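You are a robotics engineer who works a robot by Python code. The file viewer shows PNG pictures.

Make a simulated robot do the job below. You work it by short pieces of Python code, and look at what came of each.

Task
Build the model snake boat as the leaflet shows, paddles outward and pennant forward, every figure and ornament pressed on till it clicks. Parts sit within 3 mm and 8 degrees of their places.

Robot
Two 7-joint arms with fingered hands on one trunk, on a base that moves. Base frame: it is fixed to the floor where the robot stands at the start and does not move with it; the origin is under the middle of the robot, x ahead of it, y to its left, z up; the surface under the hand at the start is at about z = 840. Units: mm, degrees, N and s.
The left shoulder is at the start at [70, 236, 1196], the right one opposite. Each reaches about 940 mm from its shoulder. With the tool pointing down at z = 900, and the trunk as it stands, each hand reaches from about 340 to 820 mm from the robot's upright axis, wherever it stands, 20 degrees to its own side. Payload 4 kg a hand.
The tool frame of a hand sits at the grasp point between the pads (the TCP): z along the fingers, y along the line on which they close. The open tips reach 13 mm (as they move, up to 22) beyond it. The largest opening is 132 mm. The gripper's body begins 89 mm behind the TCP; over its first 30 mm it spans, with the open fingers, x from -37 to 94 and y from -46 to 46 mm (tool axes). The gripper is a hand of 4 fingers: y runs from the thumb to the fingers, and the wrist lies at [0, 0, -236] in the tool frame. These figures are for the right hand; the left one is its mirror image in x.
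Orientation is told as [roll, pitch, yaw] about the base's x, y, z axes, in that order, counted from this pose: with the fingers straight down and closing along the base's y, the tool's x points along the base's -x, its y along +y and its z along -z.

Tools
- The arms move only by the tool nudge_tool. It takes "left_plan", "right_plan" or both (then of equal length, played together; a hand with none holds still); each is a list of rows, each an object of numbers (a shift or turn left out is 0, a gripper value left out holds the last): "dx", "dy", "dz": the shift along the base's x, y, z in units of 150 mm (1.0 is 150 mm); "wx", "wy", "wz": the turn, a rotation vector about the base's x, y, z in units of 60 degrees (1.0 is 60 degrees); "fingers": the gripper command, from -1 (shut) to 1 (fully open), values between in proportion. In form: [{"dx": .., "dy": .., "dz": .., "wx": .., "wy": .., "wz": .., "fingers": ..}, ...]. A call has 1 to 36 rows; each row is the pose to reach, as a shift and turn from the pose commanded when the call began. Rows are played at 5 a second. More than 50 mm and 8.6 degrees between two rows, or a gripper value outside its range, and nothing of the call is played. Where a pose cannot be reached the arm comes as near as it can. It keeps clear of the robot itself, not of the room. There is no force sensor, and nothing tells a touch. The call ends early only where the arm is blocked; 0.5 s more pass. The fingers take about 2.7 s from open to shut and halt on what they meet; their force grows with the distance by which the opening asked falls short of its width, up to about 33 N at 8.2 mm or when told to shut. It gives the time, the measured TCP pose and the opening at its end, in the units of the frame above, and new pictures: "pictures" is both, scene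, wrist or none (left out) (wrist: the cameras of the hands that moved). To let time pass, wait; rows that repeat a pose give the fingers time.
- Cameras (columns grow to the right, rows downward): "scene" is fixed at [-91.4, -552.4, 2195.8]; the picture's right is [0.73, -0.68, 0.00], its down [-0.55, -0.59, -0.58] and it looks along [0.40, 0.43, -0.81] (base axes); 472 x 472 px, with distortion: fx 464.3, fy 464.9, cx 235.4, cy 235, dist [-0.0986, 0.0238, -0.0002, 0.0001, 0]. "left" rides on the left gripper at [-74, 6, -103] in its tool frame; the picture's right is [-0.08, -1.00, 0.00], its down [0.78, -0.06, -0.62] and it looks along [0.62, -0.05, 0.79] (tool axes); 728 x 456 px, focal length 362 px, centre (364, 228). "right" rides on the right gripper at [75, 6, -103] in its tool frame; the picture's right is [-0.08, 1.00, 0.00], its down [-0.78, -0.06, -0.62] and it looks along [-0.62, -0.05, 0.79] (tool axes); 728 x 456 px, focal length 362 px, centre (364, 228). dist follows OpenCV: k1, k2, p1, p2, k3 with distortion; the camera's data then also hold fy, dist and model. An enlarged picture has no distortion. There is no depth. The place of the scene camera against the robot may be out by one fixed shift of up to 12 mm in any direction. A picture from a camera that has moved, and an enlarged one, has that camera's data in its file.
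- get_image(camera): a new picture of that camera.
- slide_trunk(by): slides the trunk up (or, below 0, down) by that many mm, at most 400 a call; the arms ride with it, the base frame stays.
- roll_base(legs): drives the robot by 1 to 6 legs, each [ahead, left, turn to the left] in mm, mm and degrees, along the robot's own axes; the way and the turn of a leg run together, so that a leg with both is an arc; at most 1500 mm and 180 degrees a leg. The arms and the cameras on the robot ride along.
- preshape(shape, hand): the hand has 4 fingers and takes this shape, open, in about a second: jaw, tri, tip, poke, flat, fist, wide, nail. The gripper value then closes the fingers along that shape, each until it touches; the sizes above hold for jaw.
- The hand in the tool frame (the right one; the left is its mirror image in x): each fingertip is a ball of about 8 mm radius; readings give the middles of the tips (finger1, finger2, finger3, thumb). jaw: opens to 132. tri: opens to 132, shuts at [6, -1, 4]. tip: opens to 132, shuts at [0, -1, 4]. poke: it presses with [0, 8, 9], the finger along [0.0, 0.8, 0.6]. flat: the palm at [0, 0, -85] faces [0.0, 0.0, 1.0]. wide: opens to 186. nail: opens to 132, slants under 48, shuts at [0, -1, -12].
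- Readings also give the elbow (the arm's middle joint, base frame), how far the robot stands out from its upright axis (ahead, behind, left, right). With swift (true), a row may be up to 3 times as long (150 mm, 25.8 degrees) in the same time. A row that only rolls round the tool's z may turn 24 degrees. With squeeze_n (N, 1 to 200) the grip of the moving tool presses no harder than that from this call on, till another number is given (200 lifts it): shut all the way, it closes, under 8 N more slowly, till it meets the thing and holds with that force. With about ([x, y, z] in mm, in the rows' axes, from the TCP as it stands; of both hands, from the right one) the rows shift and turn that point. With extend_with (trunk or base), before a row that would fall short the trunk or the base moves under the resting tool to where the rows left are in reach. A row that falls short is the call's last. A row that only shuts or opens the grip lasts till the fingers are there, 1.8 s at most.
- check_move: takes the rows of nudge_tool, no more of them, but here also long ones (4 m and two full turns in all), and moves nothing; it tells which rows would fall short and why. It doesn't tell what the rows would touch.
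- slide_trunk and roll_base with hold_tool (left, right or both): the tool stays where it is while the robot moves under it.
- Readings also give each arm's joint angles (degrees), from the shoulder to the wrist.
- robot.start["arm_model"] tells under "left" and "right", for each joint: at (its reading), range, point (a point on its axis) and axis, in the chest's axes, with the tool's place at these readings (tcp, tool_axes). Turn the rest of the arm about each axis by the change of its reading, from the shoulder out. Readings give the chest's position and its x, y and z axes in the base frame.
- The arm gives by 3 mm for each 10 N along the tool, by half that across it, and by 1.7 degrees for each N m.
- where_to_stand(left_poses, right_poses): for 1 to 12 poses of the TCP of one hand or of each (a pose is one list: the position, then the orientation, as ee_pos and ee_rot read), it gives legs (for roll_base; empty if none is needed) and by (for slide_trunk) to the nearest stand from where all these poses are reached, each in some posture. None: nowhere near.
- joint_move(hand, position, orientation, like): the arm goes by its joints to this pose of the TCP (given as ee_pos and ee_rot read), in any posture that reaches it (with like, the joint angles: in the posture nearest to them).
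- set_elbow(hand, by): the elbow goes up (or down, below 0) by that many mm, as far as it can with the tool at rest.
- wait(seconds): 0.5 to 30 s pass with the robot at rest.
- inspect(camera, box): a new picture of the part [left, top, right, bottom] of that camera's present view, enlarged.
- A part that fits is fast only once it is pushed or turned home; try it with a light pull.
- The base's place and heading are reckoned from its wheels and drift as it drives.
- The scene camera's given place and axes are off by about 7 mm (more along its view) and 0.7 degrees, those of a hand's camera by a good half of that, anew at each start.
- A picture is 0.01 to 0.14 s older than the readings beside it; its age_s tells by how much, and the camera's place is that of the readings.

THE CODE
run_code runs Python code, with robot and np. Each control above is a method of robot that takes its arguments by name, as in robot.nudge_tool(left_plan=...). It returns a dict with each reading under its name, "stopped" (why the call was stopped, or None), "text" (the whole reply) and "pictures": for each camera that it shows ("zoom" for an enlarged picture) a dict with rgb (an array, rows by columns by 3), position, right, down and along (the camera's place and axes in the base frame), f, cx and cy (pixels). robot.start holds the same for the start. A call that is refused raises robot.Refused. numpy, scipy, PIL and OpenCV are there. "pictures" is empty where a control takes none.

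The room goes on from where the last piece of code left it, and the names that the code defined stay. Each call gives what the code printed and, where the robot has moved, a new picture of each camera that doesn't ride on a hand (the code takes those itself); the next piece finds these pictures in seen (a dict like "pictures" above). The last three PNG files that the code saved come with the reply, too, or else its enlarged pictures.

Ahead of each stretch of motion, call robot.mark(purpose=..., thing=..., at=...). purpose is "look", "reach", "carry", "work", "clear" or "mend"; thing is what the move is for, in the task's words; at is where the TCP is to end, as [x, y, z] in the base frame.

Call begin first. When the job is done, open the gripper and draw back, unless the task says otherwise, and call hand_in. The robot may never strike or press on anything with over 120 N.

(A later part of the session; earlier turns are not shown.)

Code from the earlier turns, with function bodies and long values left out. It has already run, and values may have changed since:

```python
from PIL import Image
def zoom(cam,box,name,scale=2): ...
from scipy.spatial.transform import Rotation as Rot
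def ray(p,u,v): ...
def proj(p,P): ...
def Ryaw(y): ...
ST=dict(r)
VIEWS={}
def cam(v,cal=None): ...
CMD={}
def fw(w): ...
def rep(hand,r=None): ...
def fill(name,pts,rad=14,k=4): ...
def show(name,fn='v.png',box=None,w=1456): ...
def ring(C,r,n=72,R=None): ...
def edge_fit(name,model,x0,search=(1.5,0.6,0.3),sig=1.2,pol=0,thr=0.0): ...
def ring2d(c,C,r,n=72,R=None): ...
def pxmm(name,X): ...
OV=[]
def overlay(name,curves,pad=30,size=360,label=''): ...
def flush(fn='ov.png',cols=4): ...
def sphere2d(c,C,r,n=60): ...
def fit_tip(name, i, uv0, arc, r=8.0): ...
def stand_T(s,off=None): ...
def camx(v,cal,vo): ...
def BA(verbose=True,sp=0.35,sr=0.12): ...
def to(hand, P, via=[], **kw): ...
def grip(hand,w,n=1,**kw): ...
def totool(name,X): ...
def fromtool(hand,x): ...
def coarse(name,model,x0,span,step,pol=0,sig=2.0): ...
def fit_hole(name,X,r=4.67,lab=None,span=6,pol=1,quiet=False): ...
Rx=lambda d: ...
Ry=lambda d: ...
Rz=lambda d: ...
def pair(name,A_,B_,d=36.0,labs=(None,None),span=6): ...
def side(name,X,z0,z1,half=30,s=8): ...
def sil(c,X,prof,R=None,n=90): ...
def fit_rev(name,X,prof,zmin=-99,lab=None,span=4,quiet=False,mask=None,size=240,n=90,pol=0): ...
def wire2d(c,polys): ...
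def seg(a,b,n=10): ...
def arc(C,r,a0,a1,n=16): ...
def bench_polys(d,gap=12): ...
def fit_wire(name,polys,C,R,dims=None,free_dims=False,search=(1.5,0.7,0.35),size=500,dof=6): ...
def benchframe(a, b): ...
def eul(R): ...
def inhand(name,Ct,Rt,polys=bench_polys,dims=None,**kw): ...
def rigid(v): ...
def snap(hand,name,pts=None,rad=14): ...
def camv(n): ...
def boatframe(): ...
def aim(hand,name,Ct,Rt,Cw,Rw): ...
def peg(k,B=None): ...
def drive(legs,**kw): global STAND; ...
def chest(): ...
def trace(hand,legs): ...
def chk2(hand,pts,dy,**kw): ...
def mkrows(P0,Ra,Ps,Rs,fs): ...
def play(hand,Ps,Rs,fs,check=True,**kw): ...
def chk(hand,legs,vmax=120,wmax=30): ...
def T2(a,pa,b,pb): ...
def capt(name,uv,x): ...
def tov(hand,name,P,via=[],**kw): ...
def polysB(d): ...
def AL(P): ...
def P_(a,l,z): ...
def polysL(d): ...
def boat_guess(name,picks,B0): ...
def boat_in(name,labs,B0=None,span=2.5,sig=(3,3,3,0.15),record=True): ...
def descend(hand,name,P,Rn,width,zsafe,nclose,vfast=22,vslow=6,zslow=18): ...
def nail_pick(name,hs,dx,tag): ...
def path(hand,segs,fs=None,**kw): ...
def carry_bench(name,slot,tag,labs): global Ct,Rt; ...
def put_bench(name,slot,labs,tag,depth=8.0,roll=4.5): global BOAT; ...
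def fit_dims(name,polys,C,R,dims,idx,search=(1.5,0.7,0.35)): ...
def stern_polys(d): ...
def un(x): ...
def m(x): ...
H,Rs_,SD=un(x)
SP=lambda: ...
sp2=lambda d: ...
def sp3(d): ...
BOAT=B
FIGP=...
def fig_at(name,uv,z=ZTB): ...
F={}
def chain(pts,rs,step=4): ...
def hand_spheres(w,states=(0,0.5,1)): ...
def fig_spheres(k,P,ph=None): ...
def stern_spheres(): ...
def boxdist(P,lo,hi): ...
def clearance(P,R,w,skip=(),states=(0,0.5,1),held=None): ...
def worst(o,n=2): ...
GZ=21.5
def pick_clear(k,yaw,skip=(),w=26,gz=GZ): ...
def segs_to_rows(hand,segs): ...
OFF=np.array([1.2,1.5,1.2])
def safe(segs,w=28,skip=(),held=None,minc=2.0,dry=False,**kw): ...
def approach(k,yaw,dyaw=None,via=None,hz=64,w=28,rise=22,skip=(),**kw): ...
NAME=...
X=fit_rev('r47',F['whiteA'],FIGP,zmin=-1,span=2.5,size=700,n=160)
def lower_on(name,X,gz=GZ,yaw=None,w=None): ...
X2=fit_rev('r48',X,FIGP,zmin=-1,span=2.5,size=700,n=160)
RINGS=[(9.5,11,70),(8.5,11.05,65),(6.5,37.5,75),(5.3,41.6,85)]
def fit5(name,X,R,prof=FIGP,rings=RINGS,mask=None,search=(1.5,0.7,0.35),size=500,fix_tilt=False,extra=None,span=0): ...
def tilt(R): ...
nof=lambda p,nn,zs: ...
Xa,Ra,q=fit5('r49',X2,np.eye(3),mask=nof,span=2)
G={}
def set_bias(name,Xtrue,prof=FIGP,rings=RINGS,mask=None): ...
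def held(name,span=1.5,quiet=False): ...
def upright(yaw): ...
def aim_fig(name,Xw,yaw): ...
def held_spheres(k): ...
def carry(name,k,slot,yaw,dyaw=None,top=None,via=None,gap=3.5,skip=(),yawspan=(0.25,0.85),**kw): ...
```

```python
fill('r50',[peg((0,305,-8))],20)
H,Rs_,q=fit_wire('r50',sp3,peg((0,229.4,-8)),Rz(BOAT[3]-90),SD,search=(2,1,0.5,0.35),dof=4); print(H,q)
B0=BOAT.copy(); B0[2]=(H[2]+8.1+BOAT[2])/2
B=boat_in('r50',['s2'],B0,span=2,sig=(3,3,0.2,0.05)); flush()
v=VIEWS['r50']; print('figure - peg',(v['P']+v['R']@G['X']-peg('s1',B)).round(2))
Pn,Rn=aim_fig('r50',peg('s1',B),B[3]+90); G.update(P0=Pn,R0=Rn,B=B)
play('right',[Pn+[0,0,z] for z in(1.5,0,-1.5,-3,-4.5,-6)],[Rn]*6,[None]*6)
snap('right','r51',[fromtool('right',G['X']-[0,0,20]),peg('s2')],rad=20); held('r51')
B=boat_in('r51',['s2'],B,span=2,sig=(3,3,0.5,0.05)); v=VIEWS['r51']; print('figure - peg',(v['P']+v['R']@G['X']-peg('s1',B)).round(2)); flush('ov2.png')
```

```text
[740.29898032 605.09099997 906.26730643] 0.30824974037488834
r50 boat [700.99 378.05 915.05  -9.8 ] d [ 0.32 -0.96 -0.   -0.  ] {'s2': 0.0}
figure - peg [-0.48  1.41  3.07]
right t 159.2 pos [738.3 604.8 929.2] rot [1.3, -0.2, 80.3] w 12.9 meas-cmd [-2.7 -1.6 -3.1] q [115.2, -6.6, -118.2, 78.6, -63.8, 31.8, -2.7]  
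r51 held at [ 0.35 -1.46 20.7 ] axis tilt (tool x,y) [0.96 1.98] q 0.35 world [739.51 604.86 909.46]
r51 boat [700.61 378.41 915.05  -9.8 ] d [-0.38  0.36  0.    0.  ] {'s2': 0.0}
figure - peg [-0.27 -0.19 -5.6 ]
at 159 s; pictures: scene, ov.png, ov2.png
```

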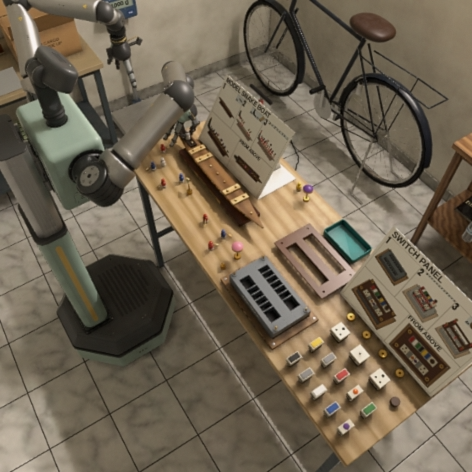

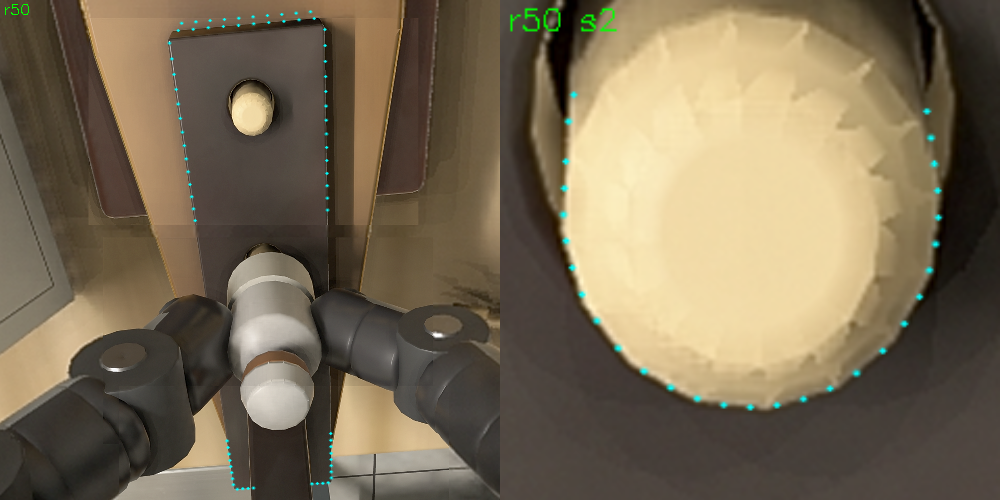

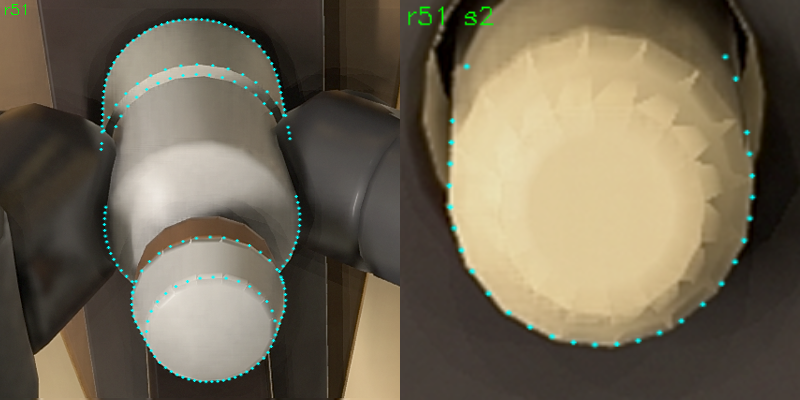

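```python
robot.mark(purpose='work',thing='white helmsman (press till it clicks)',at=[float(q) for q in Pn-OFF-[0,0,8.3]])
def state(tag,slot,refs,zsig=0.5):
    snap('right',tag,[fromtool('right',G['X']-[0,0,20])]+[peg(k) for k in refs],rad=20); held(tag)
    B=boat_in(tag,refs,G['B'],span=2,sig=(3,3,zsig,0.05)); v=VIEWS[tag]; e=v['P']+v['R']@G['X']-peg(slot,B)
    c=cam(tag); d=v['P']+v['R']@G['X']-c['position']; T=peg(slot,B); h=(T-c['position'])[:2]; s=(h@h)/(d[:2]@h)
    print('   figure - peg',e.round(2),'depth on axis',round((c['position']+d*s-T)[2],2),'cmd depth',round((CMD['right'][0]-G['P0'])[2],2)); return B
state('r51b','s1',['s2']); OV.clear()
play('right',[Pn+[0,0,z] for z in(-7.5,-9,-10.5,-12.3,-12.3)],[Rn]*5,[None]*5)
state('r52','s1',['s2']); OV.clear()
ims=[VIEWS[n]['rgb'][100:1050,1200:1750] for n in['r51','r52']]; Image.fromarray(np.hstack(ims)).save('v.png')
```

```text
r51b held at [ 0.38 -1.46 20.64] axis tilt (tool x,y) [0.99 1.97] q 0.37 world [739.5  604.84 909.52]
r51b boat [700.61 378.41 915.05  -9.8 ] d [-0.38  0.37  0.    0.  ] {'s2': 0.0}
   figure - peg [-0.28 -0.21 -5.54] depth on axis -6.02 cmd depth -6.0
right t 160.3 pos [739.8 606.1 929.5] rot [1.3, -0.3, 80.3] w 13.4 meas-cmd [-1.2 -0.3  3.5] q [114.8, -6.7, -118.4, 78.3, -63.6, 31.5, -2.9]  
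r52 held at [ 0.58 -1.13 19.93] axis tilt (tool x,y) [-0.08  1.33] q 0.41 world [741.15 606.06 908.97]
r52 boat [702.13 379.58 915.07  -9.81] d [ 1.13  1.53  0.01 -0.  ] {'s2': 0.0}
   figure - peg [-0.15 -0.16 -6.09] depth on axis -6.42 cmd depth -12.3
at 160 s; pictures: scene, v.png
```

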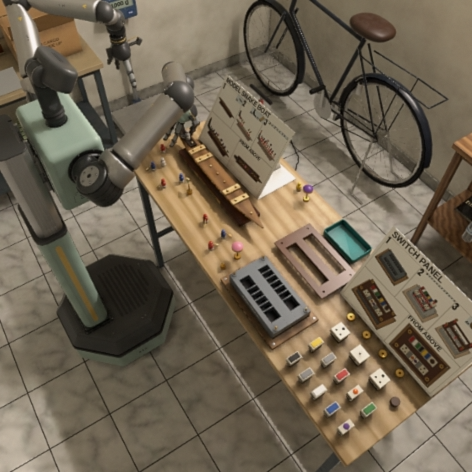

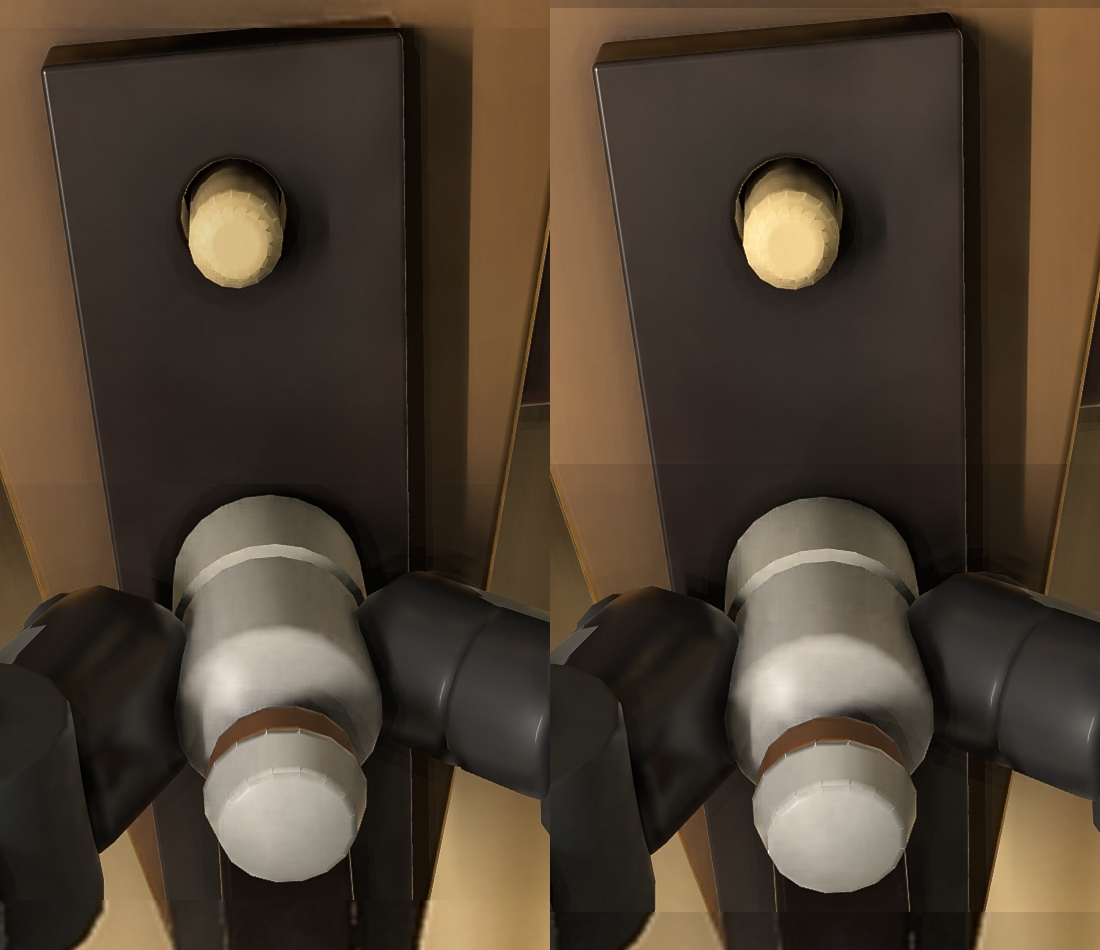

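```python
play('right',[Pn+[0,0,z] for z in(-12.3,-13.5,-15,-16,-16)],[Rn]*5,[-1]*5,squeeze_n=24); print(ST['right_fingertips'])
state('r53','s1',['s2']); OV.clear()
ims=[VIEWS[n]['rgb'][100:1050,1200:1750] for n in['r52','r53']]; Image.fromarray(np.hstack(ims)).save('v.png')
```

```text
right t 161.6 pos [740.  605.8 927.3] rot [1.6, 0.0, 80.1] w 13.4 meas-cmd [-1.  -0.6  5. ] q [114.6, -7.1, -118.6, 77.5, -63.8, 31.9, -3.1]  
[[22.2, 84.8, 1.3], [-1.0, 12.8, 5.4], [-23.1, 87.4, -0.7], [-0.2, -14.6, 2.2]]
r53 held at [ 0.64 -0.83 18.97] axis tilt (tool x,y) [0.02 1.43] q 0.40 world [740.39 605.16 908.14]
r53 boat [701.26 378.46 915.06  -9.8 ] d [ 0.27  0.41  0.   -0.  ] {'s2': 0.0}
   figure - peg [-0.04  0.07 -6.92] depth on axis -6.82 cmd depth -16.0
at 162 s; pictures: scene, v.png
```

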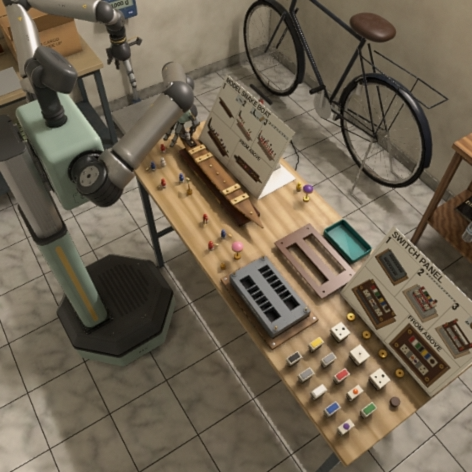

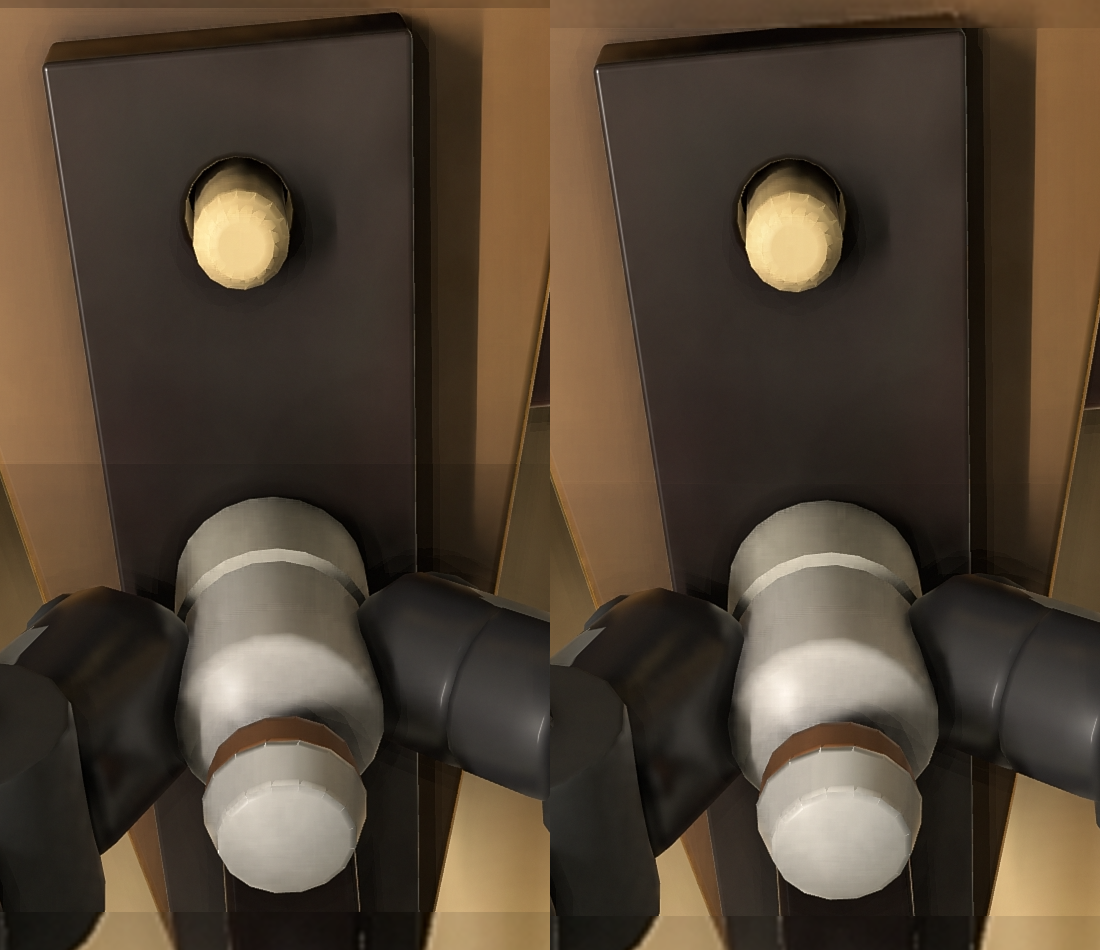

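```python
import inspect as _i
c=cam('r53'); X=peg('s1',G['B'])-[0,0,8]
print(proj(c,X), c['position'])
```

```text
[1473.95002426  676.83341001] [ 727.67194434  534.86088291 1036.7050559 ]
at 162 s; pictures: none, as the robot has not moved
```

```python
B=state('r54','s1',['s2'])
c=cam('r54'); X=peg('s1',B)
u=proj(c,X)/4; print(u)
show('r54','v.png',box=[int(u[0]-50),int(u[1]-45),int(u[0]+50),int(u[1]+30)],w=1200)
Image.fromarray(side('r54',X,895,955,half=25,s=14)).save('s.png')
```

```text
r54 held at [ 0.62 -0.82 19.  ] axis tilt (tool x,y) [0.02 1.41] q 0.42 world [740.38 605.18 908.1 ]
r54 boat [701.26 378.46 915.06  -9.8 ] d [ 0.27  0.41  0.   -0.  ] {'s2': 0.0}
   figure - peg [-0.04  0.08 -6.95] depth on axis -6.82 cmd depth -16.0
[368.84641344 180.31670549]
at 162 s; pictures: v.png, s.png
```

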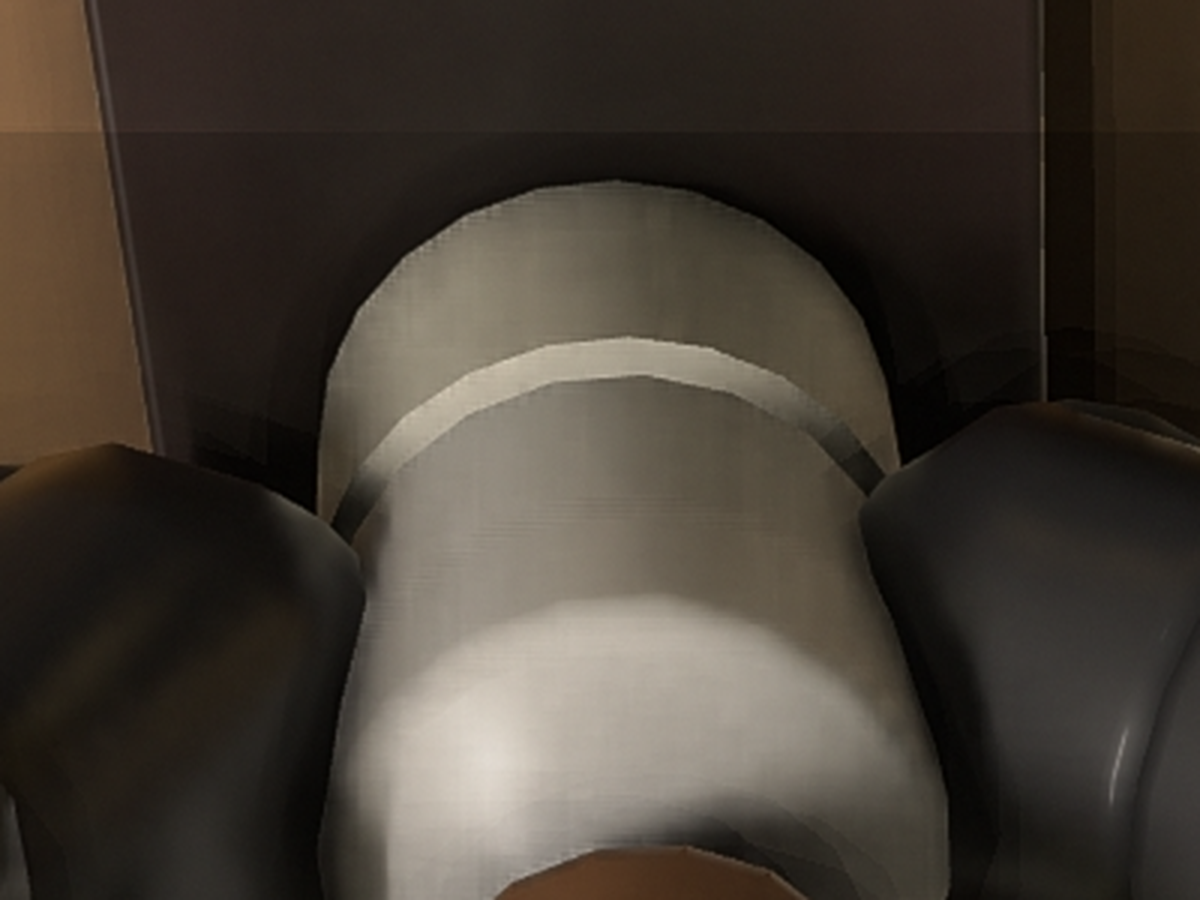

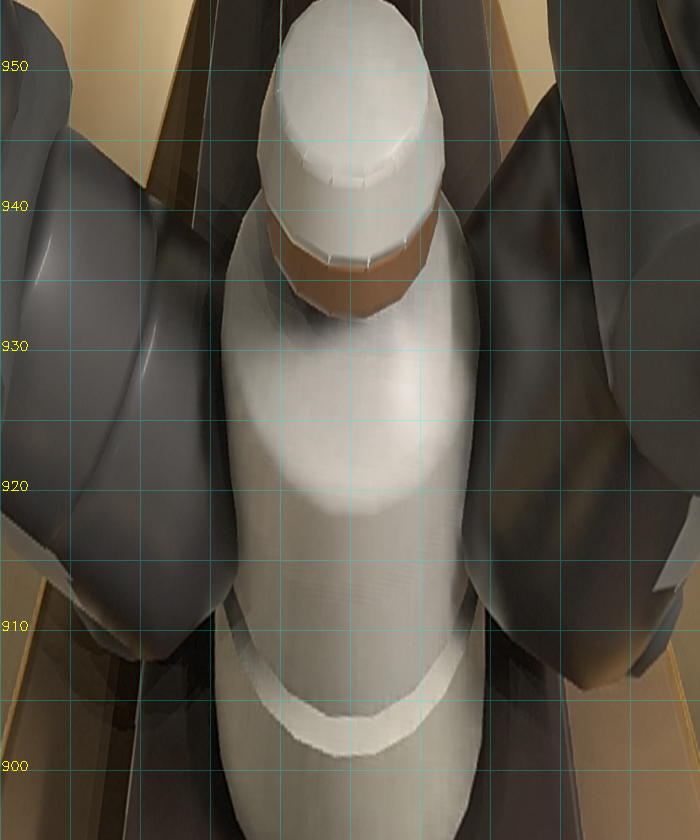

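```python
robot.mark(purpose='work',thing=NAME['whiteA'],at=[float(q) for q in G['P0']-OFF+[0,0,-6.5]])
P0,R0=G['P0'],G['R0']
play('right',[P0+[0,0,-12],P0+[0,0,-8.5],P0+[0,0,-6.5]],[R0]*3,[None]*3)
B=state('r55','s1',['s2'])
```

```text
right t 162.4 pos [740.7 604.6 929.4] rot [1.8, 0.1, 80.2] w 13.5 meas-cmd [-0.3 -1.8 -2.4] q [114.9, -7.1, -118.5, 77.8, -64.1, 32.2, -3.2]  
r55 held at [ 0.82 -0.95 19.3 ] axis tilt (tool x,y) [0.59 1.65] q 0.54 world [714.02 601.64 909.72]
r55 boat [698.48 379.62 915.07  -9.8 ] d [-2.52  1.57  0.02  0.  ] {'s2': 0.0}
   figure - peg [-23.62  -4.63  -5.35] depth on axis -4.77 cmd depth -6.5
at 162 s; pictures: scene, 724_zoom.png, 725_zoom.png
```

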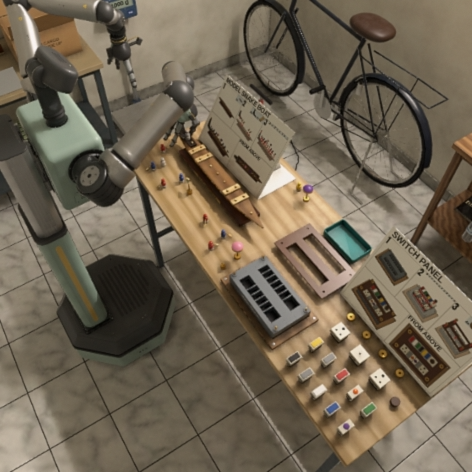

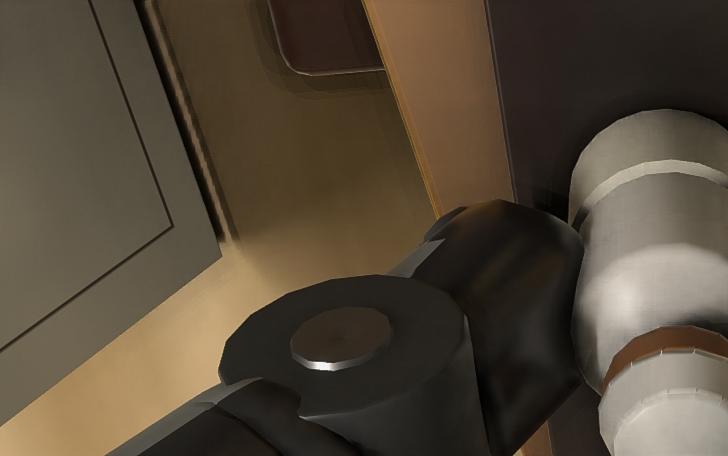

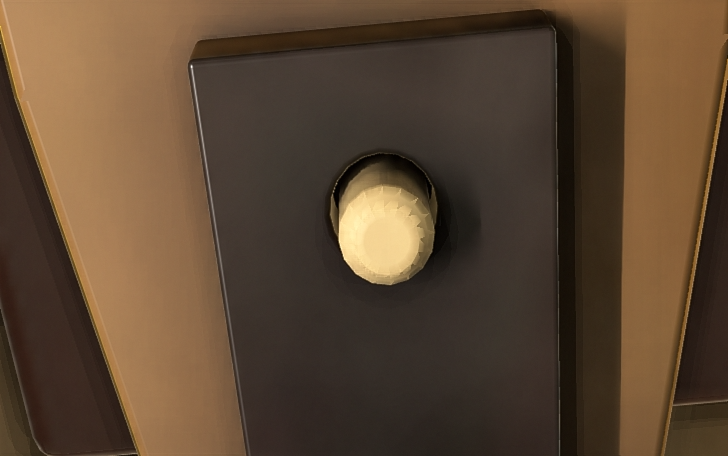

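```python
R0=np.diag([-1.,1,-1])
B=state('r55','s1',['s2'])
```

```text
r55 held at [ 0.47 -1.03 20.05] axis tilt (tool x,y) [0.4  1.67] q 0.46 world [740.   604.7  908.44]
r55 boat [700.9  378.03 915.05  -9.8 ] d [-0.1  -0.02 -0.    0.  ] {'s2': 0.0}
   figure - peg [-0.07  0.03 -6.61] depth on axis -6.58 cmd depth -6.5
at 162 s; pictures: 728_zoom.png, 729_zoom.png
```

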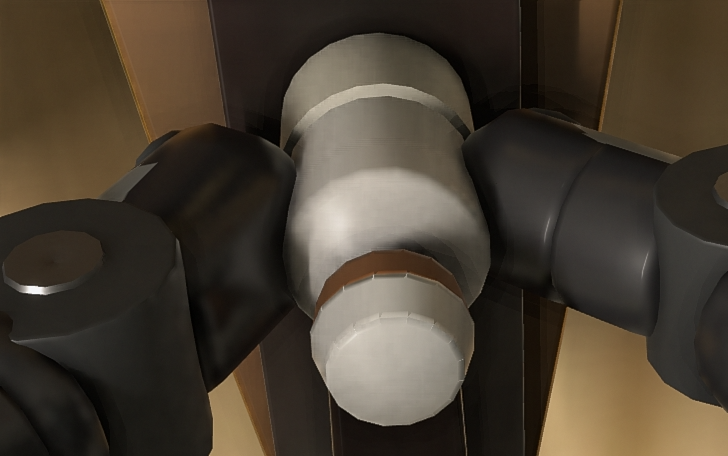

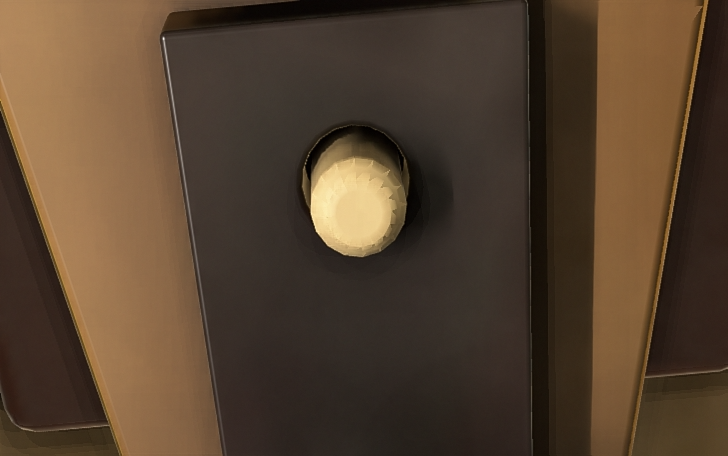

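```python
play('right',[G['P0']+[0,0,-4.5]],[G['R0']],[None])
B=state('r56','s1',['s2'])
```

```text
right t 163.0 pos [740.2 604.7 933.1] rot [1.6, 0.1, 80.1] w 12.8 meas-cmd [-0.8 -1.7 -0.7] q [115.2, -6.9, -118.3, 77.9, -64.3, 32.3, -3.2]  
r56 held at [ 0.2  -1.17 20.23] axis tilt (tool x,y) [1.26 1.85] q 0.38 world [740.46 605.02 912.47]
r56 boat [701.11 378.85 915.06  -9.8 ] d [0.12 0.8  0.01 0.  ] {'s2': 0.0}
   figure - peg [ 0.18 -0.47 -2.59] depth on axis -3.37 cmd depth -4.5
at 163 s; pictures: scene, 733_zoom.png, 734_zoom.png
```

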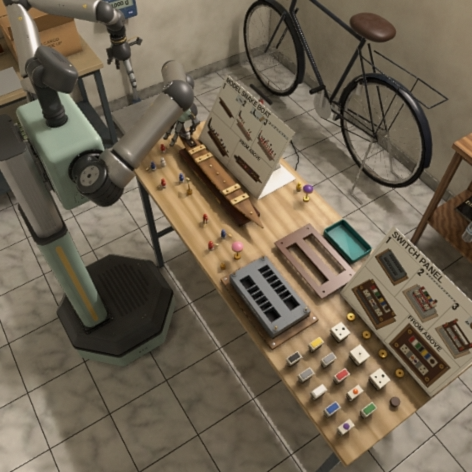

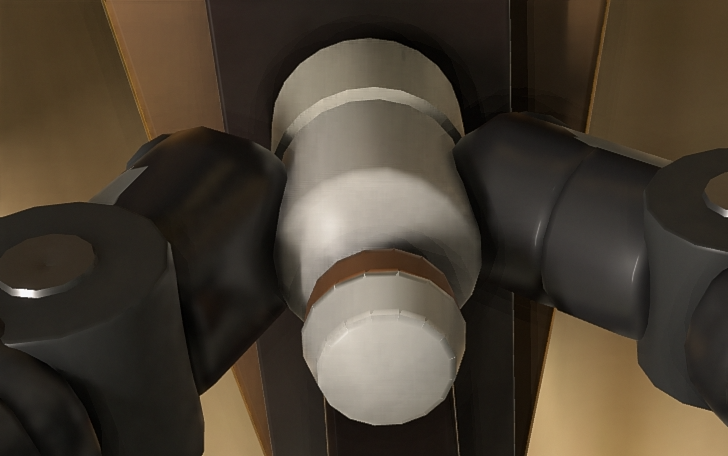

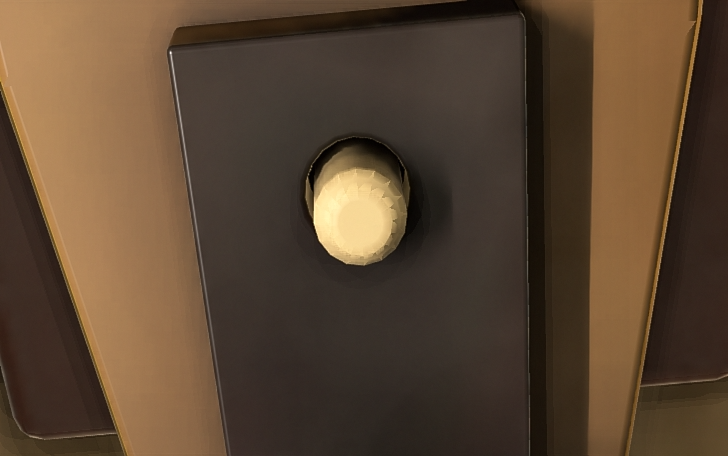

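```python
robot.mark(purpose='mend',thing=NAME['whiteA'],at=[float(q) for q in G['P0']-OFF+[0,0,1]])
play('right',[G['P0']+[0,0,-1.5],G['P0']+[0,0,1.0]],[G['R0']]*2,[None]*2)
B=state('r57','s1',['s2'])
Pn,Rn=aim_fig('r57',peg('s1',B),80); print(Pn-G['P0'],np.degrees(Rot.from_matrix(Rn@G['R0'].T).as_rotvec()))
```

```text
right t 163.7 pos [738.5 604.7 938. ] rot [1.7, 0.2, 80.1] w 12.8 meas-cmd [-2.5 -1.7 -1.3] q [115.8, -6.7, -117.9, 78.2, -64.7, 32.7, -3.2]  
r57 held at [ 0.67 -1.21 20.18] axis tilt (tool x,y) [0.   1.93] q 0.43 world [739.16 603.91 917.63]
r57 boat [701.17 378.84 915.06  -9.8 ] d [ 0.17  0.79  0.01 -0.  ] {'s2': 0.0}
   figure - peg [-1.18 -1.57  2.57] depth on axis -0.67 cmd depth 1.0
[ 1.24697059  1.47862681 -1.5669052 ] [ 0.26119439  0.19506342 -0.14134773]
at 164 s; pictures: scene, 739_zoom.png, 740_zoom.png
```

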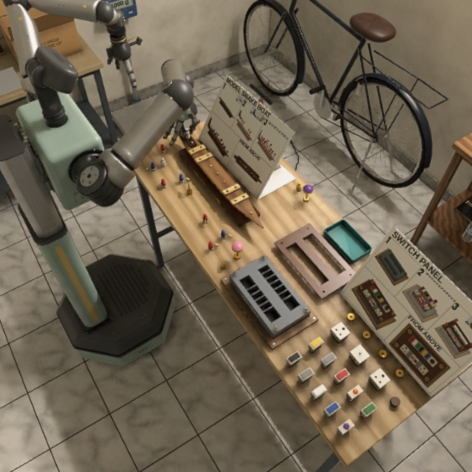

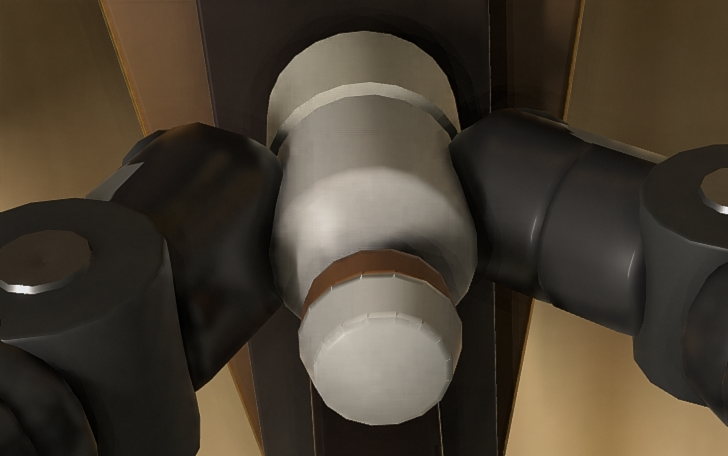

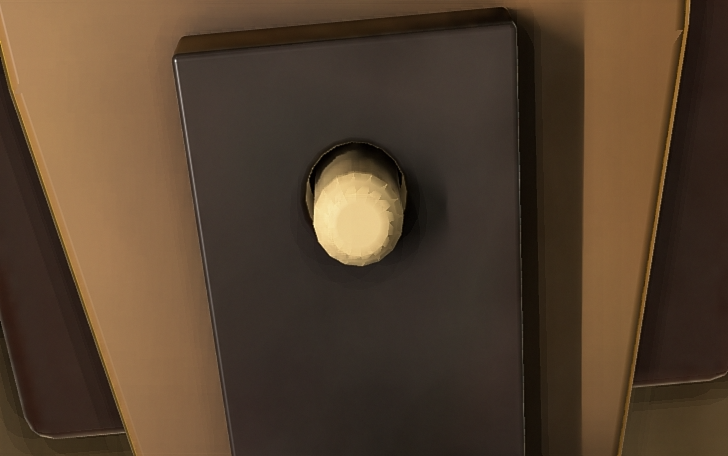

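```python
G['P0']=G['P0']+[0.6,0.7,-0.8]
robot.mark(purpose='work',thing=NAME['whiteA'],at=[float(q) for q in G['P0']-OFF+[0,0,-8]])
zs=[0,-2,-4,-6,-9,-12,-15,-17.5,-19.5]
play('right',[G['P0']+[0,0,z] for z in zs],[G['R0']]*len(zs),[None]*len(zs),squeeze_n=30)
B=state('r58','s1',['s2'])
```

```text
right t 165.8 pos [740.3 605.1 926.1] rot [1.5, -0.1, 80.2] w 13.7 meas-cmd [-1.3 -2.   8.1] q [114.3, -7.2, -118.5, 77.2, -63.9, 31.8, -3.4]  
r58 held at [ 0.7  -0.63 18.41] axis tilt (tool x,y) [0.03 2.03] q 0.44 world [740.42 605.57 907.95]
r58 boat [701.3  378.74 915.06  -9.8 ] d [ 0.31  0.7   0.01 -0.  ] {'s2': 0.0}
   figure - peg [-0.05  0.18 -7.11] depth on axis -6.8 cmd depth -19.5
at 166 s; pictures: scene, 745_zoom.png, 746_zoom.png
```

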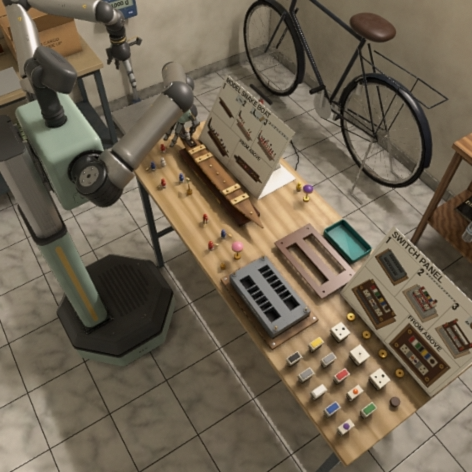

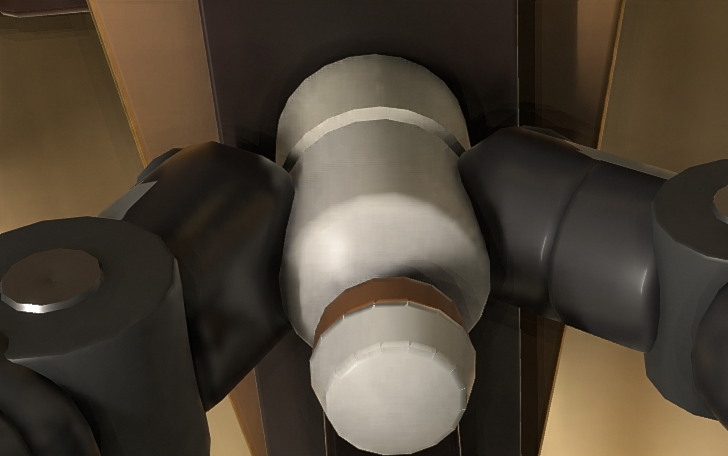

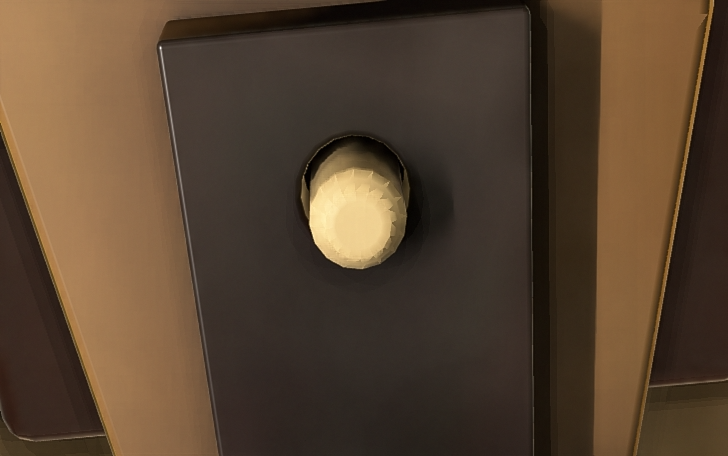

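```python
def ringfit(name,C,r,ha=70,search=(8,4,2.5),far=False,draw=True):
    c=cam(name); C=np.array(C,float); o=c['position']-C; a0=np.degrees(np.arctan2(o[1],o[0]))+(180 if far else 0)
    m=lambda x:wire2d(c,[arc([x[0],x[1],C[2]],x[2],a0-ha,a0+ha,60)])
    x,q,e=edge_fit(name,m,[C[0],C[1],r],search=search)
    if draw: overlay(name,[m(x)[0]],size=480,pad=20)
    return np.r_[x[:2],C[2]],x[2],q
def onaxis(name,X,T):
    c=cam(name); d=X-c['position']; h=(T-c['position'])[:2]; s=(h@h)/(d[:2]@h); Y=c['position']+d*s
    return (Y-T)[2],s,np.cross(h/np.linalg.norm(h),(Y-T)[:2])
OV.clear()
for nm in ['r54','r55','r58']:
    Bq=boat_in(nm,['s2'],G['B'],span=2,sig=(3,3,0.5,0.05)); T=peg('s1',Bq); OV.clear() if nm!='r58' else None
    for lab,z,r,ha in [('bottom',0,9.5,72),('ledge',11,9.5,70),('neck',11,8.5,62)]:
        X,rr,q=ringfit(nm,T+[0,0,-6.8+z],r,ha); dz,s,lat=onaxis(nm,X,T); print(nm,lab,'dz %.2f r %.2f lat %.2f q %.2f'%(dz,rr*s,lat,q))
    T2_=peg('s2',Bq); X,rr,q=ringfit(nm,T2_+[0,0,-8.1],4.9,ha=80,search=(8,4,2.5)); print('  hole',(X-T2_).round(2),rr,q)
flush(cols=3)
```

```text
r54 boat [701.26 378.46 915.06  -9.8 ] d [ 0.27  0.41  0.   -0.  ] {'s2': 0.0}
r54 bottom dz -6.60 r 9.53 lat 0.02 q 0.03
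r54 ledge dz 3.90 r 9.45 lat -0.00 q 0.02
r54 neck dz 5.09 r 8.80 lat 0.01 q 0.21
  hole [-0.09 -0.67 -8.1 ] 4.42041413342991 0.0904687056875281
r55 boat [700.9  378.03 915.05  -9.8 ] d [-0.1  -0.02 -0.    0.  ] {'s2': 0.0}
r55 bottom dz -6.42 r 9.53 lat 0.03 q 0.05
r55 ledge dz 4.05 r 9.47 lat 0.03 q 0.06
r55 neck dz 5.21 r 8.81 lat 0.04 q 0.16
  hole [-0.06 -0.66 -8.1 ] 4.420302243419008 0.07080428681734868
r58 boat [701.3  378.74 915.06  -9.8 ] d [ 0.31  0.7   0.01 -0.  ] {'s2': 0.0}
r58 bottom dz -6.57 r 9.52 lat 0.06 q 0.03
r58 ledge dz 3.86 r 9.43 lat 0.19 q 0.06
r58 neck dz 5.00 r 8.76 lat 0.20 q 0.11
  hole [-0.06 -0.64 -8.1 ] 4.404646709352704 0.06690934478667548
at 166 s; pictures: ov.png
```

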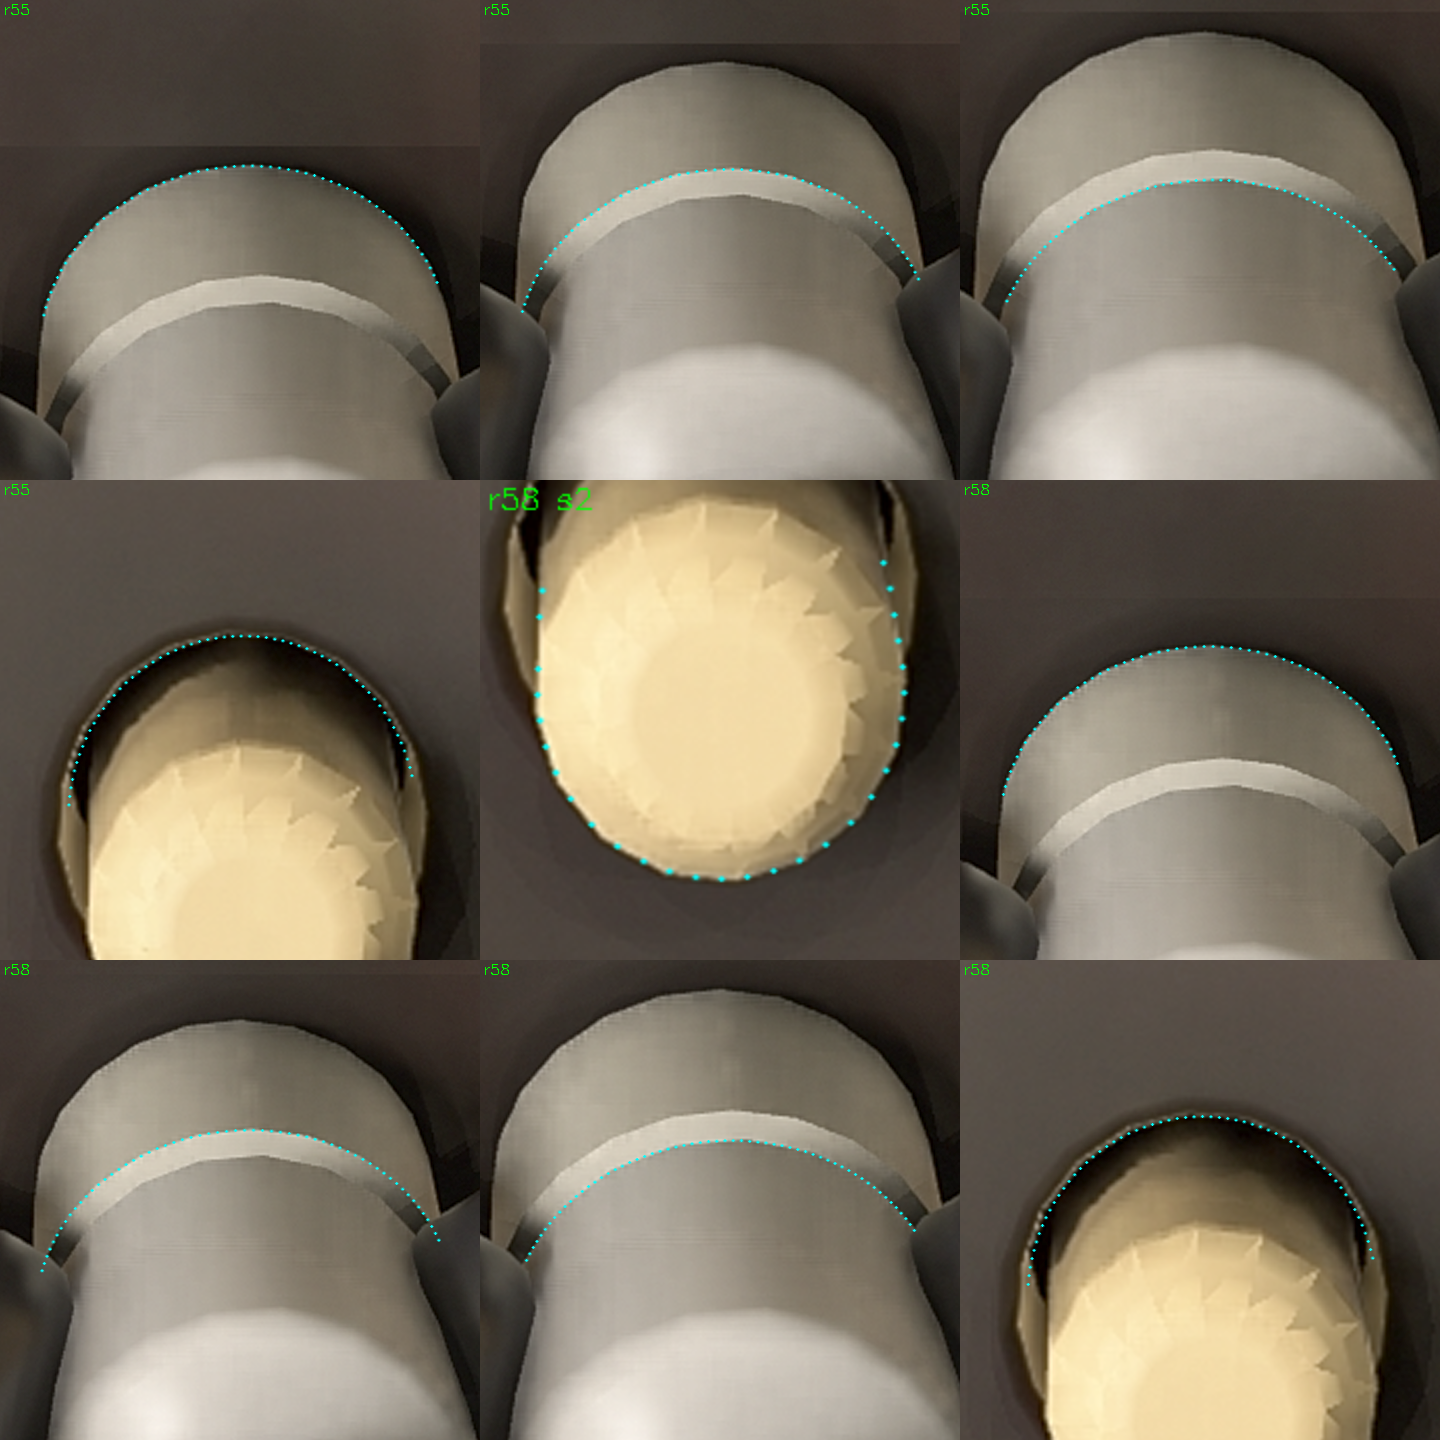

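```python
r=robot.get_image(camera='left'); p=r['pictures']['left']; print({k:v for k,v in p.items() if k!='rgb'})
T=peg('s1',B); print(proj(p,T))
Image.fromarray(p['rgb']).resize((1456,912),Image.LANCZOS).save('l.png')
s=robot.get_image(camera='scene')['pictures']['scene']; u=proj(s,T); print(u)
z=zoom('scene',[150,100,230,180],'z.png',2.5)
```

```text
{'position': array([ 741.2,  879.4, 1206.5]), 'right': array([-0.0696, -0.9976,  0.0017]), 'down': array([-0.7853,  0.0558,  0.6165]), 'along': array([-0.6152,  0.0416, -0.7873]), 'f': 361.7, 'cx': 364.0, 'cy': 228.0, 'age_s': 0.096}
[815.76668105 -93.78126468]
[191.27843649 136.31624175]
z.png 5.80 times; it has an f, cx and cy of its own (472, 472, 3) {'position': array([ -91.4, -552.4, 2195.8]), 'right': array([ 0.7328, -0.6805,  0.    ]), 'down': array([-0.5519, -0.5944, -0.5849]), 'along': array([ 0.398 ,  0.4286, -0.8111]), 'f': 2692.9, 'cx': 502.1, 'cy': 791.0, 'age_s': 0.08}
at 166 s; pictures: l.png, z.png
```

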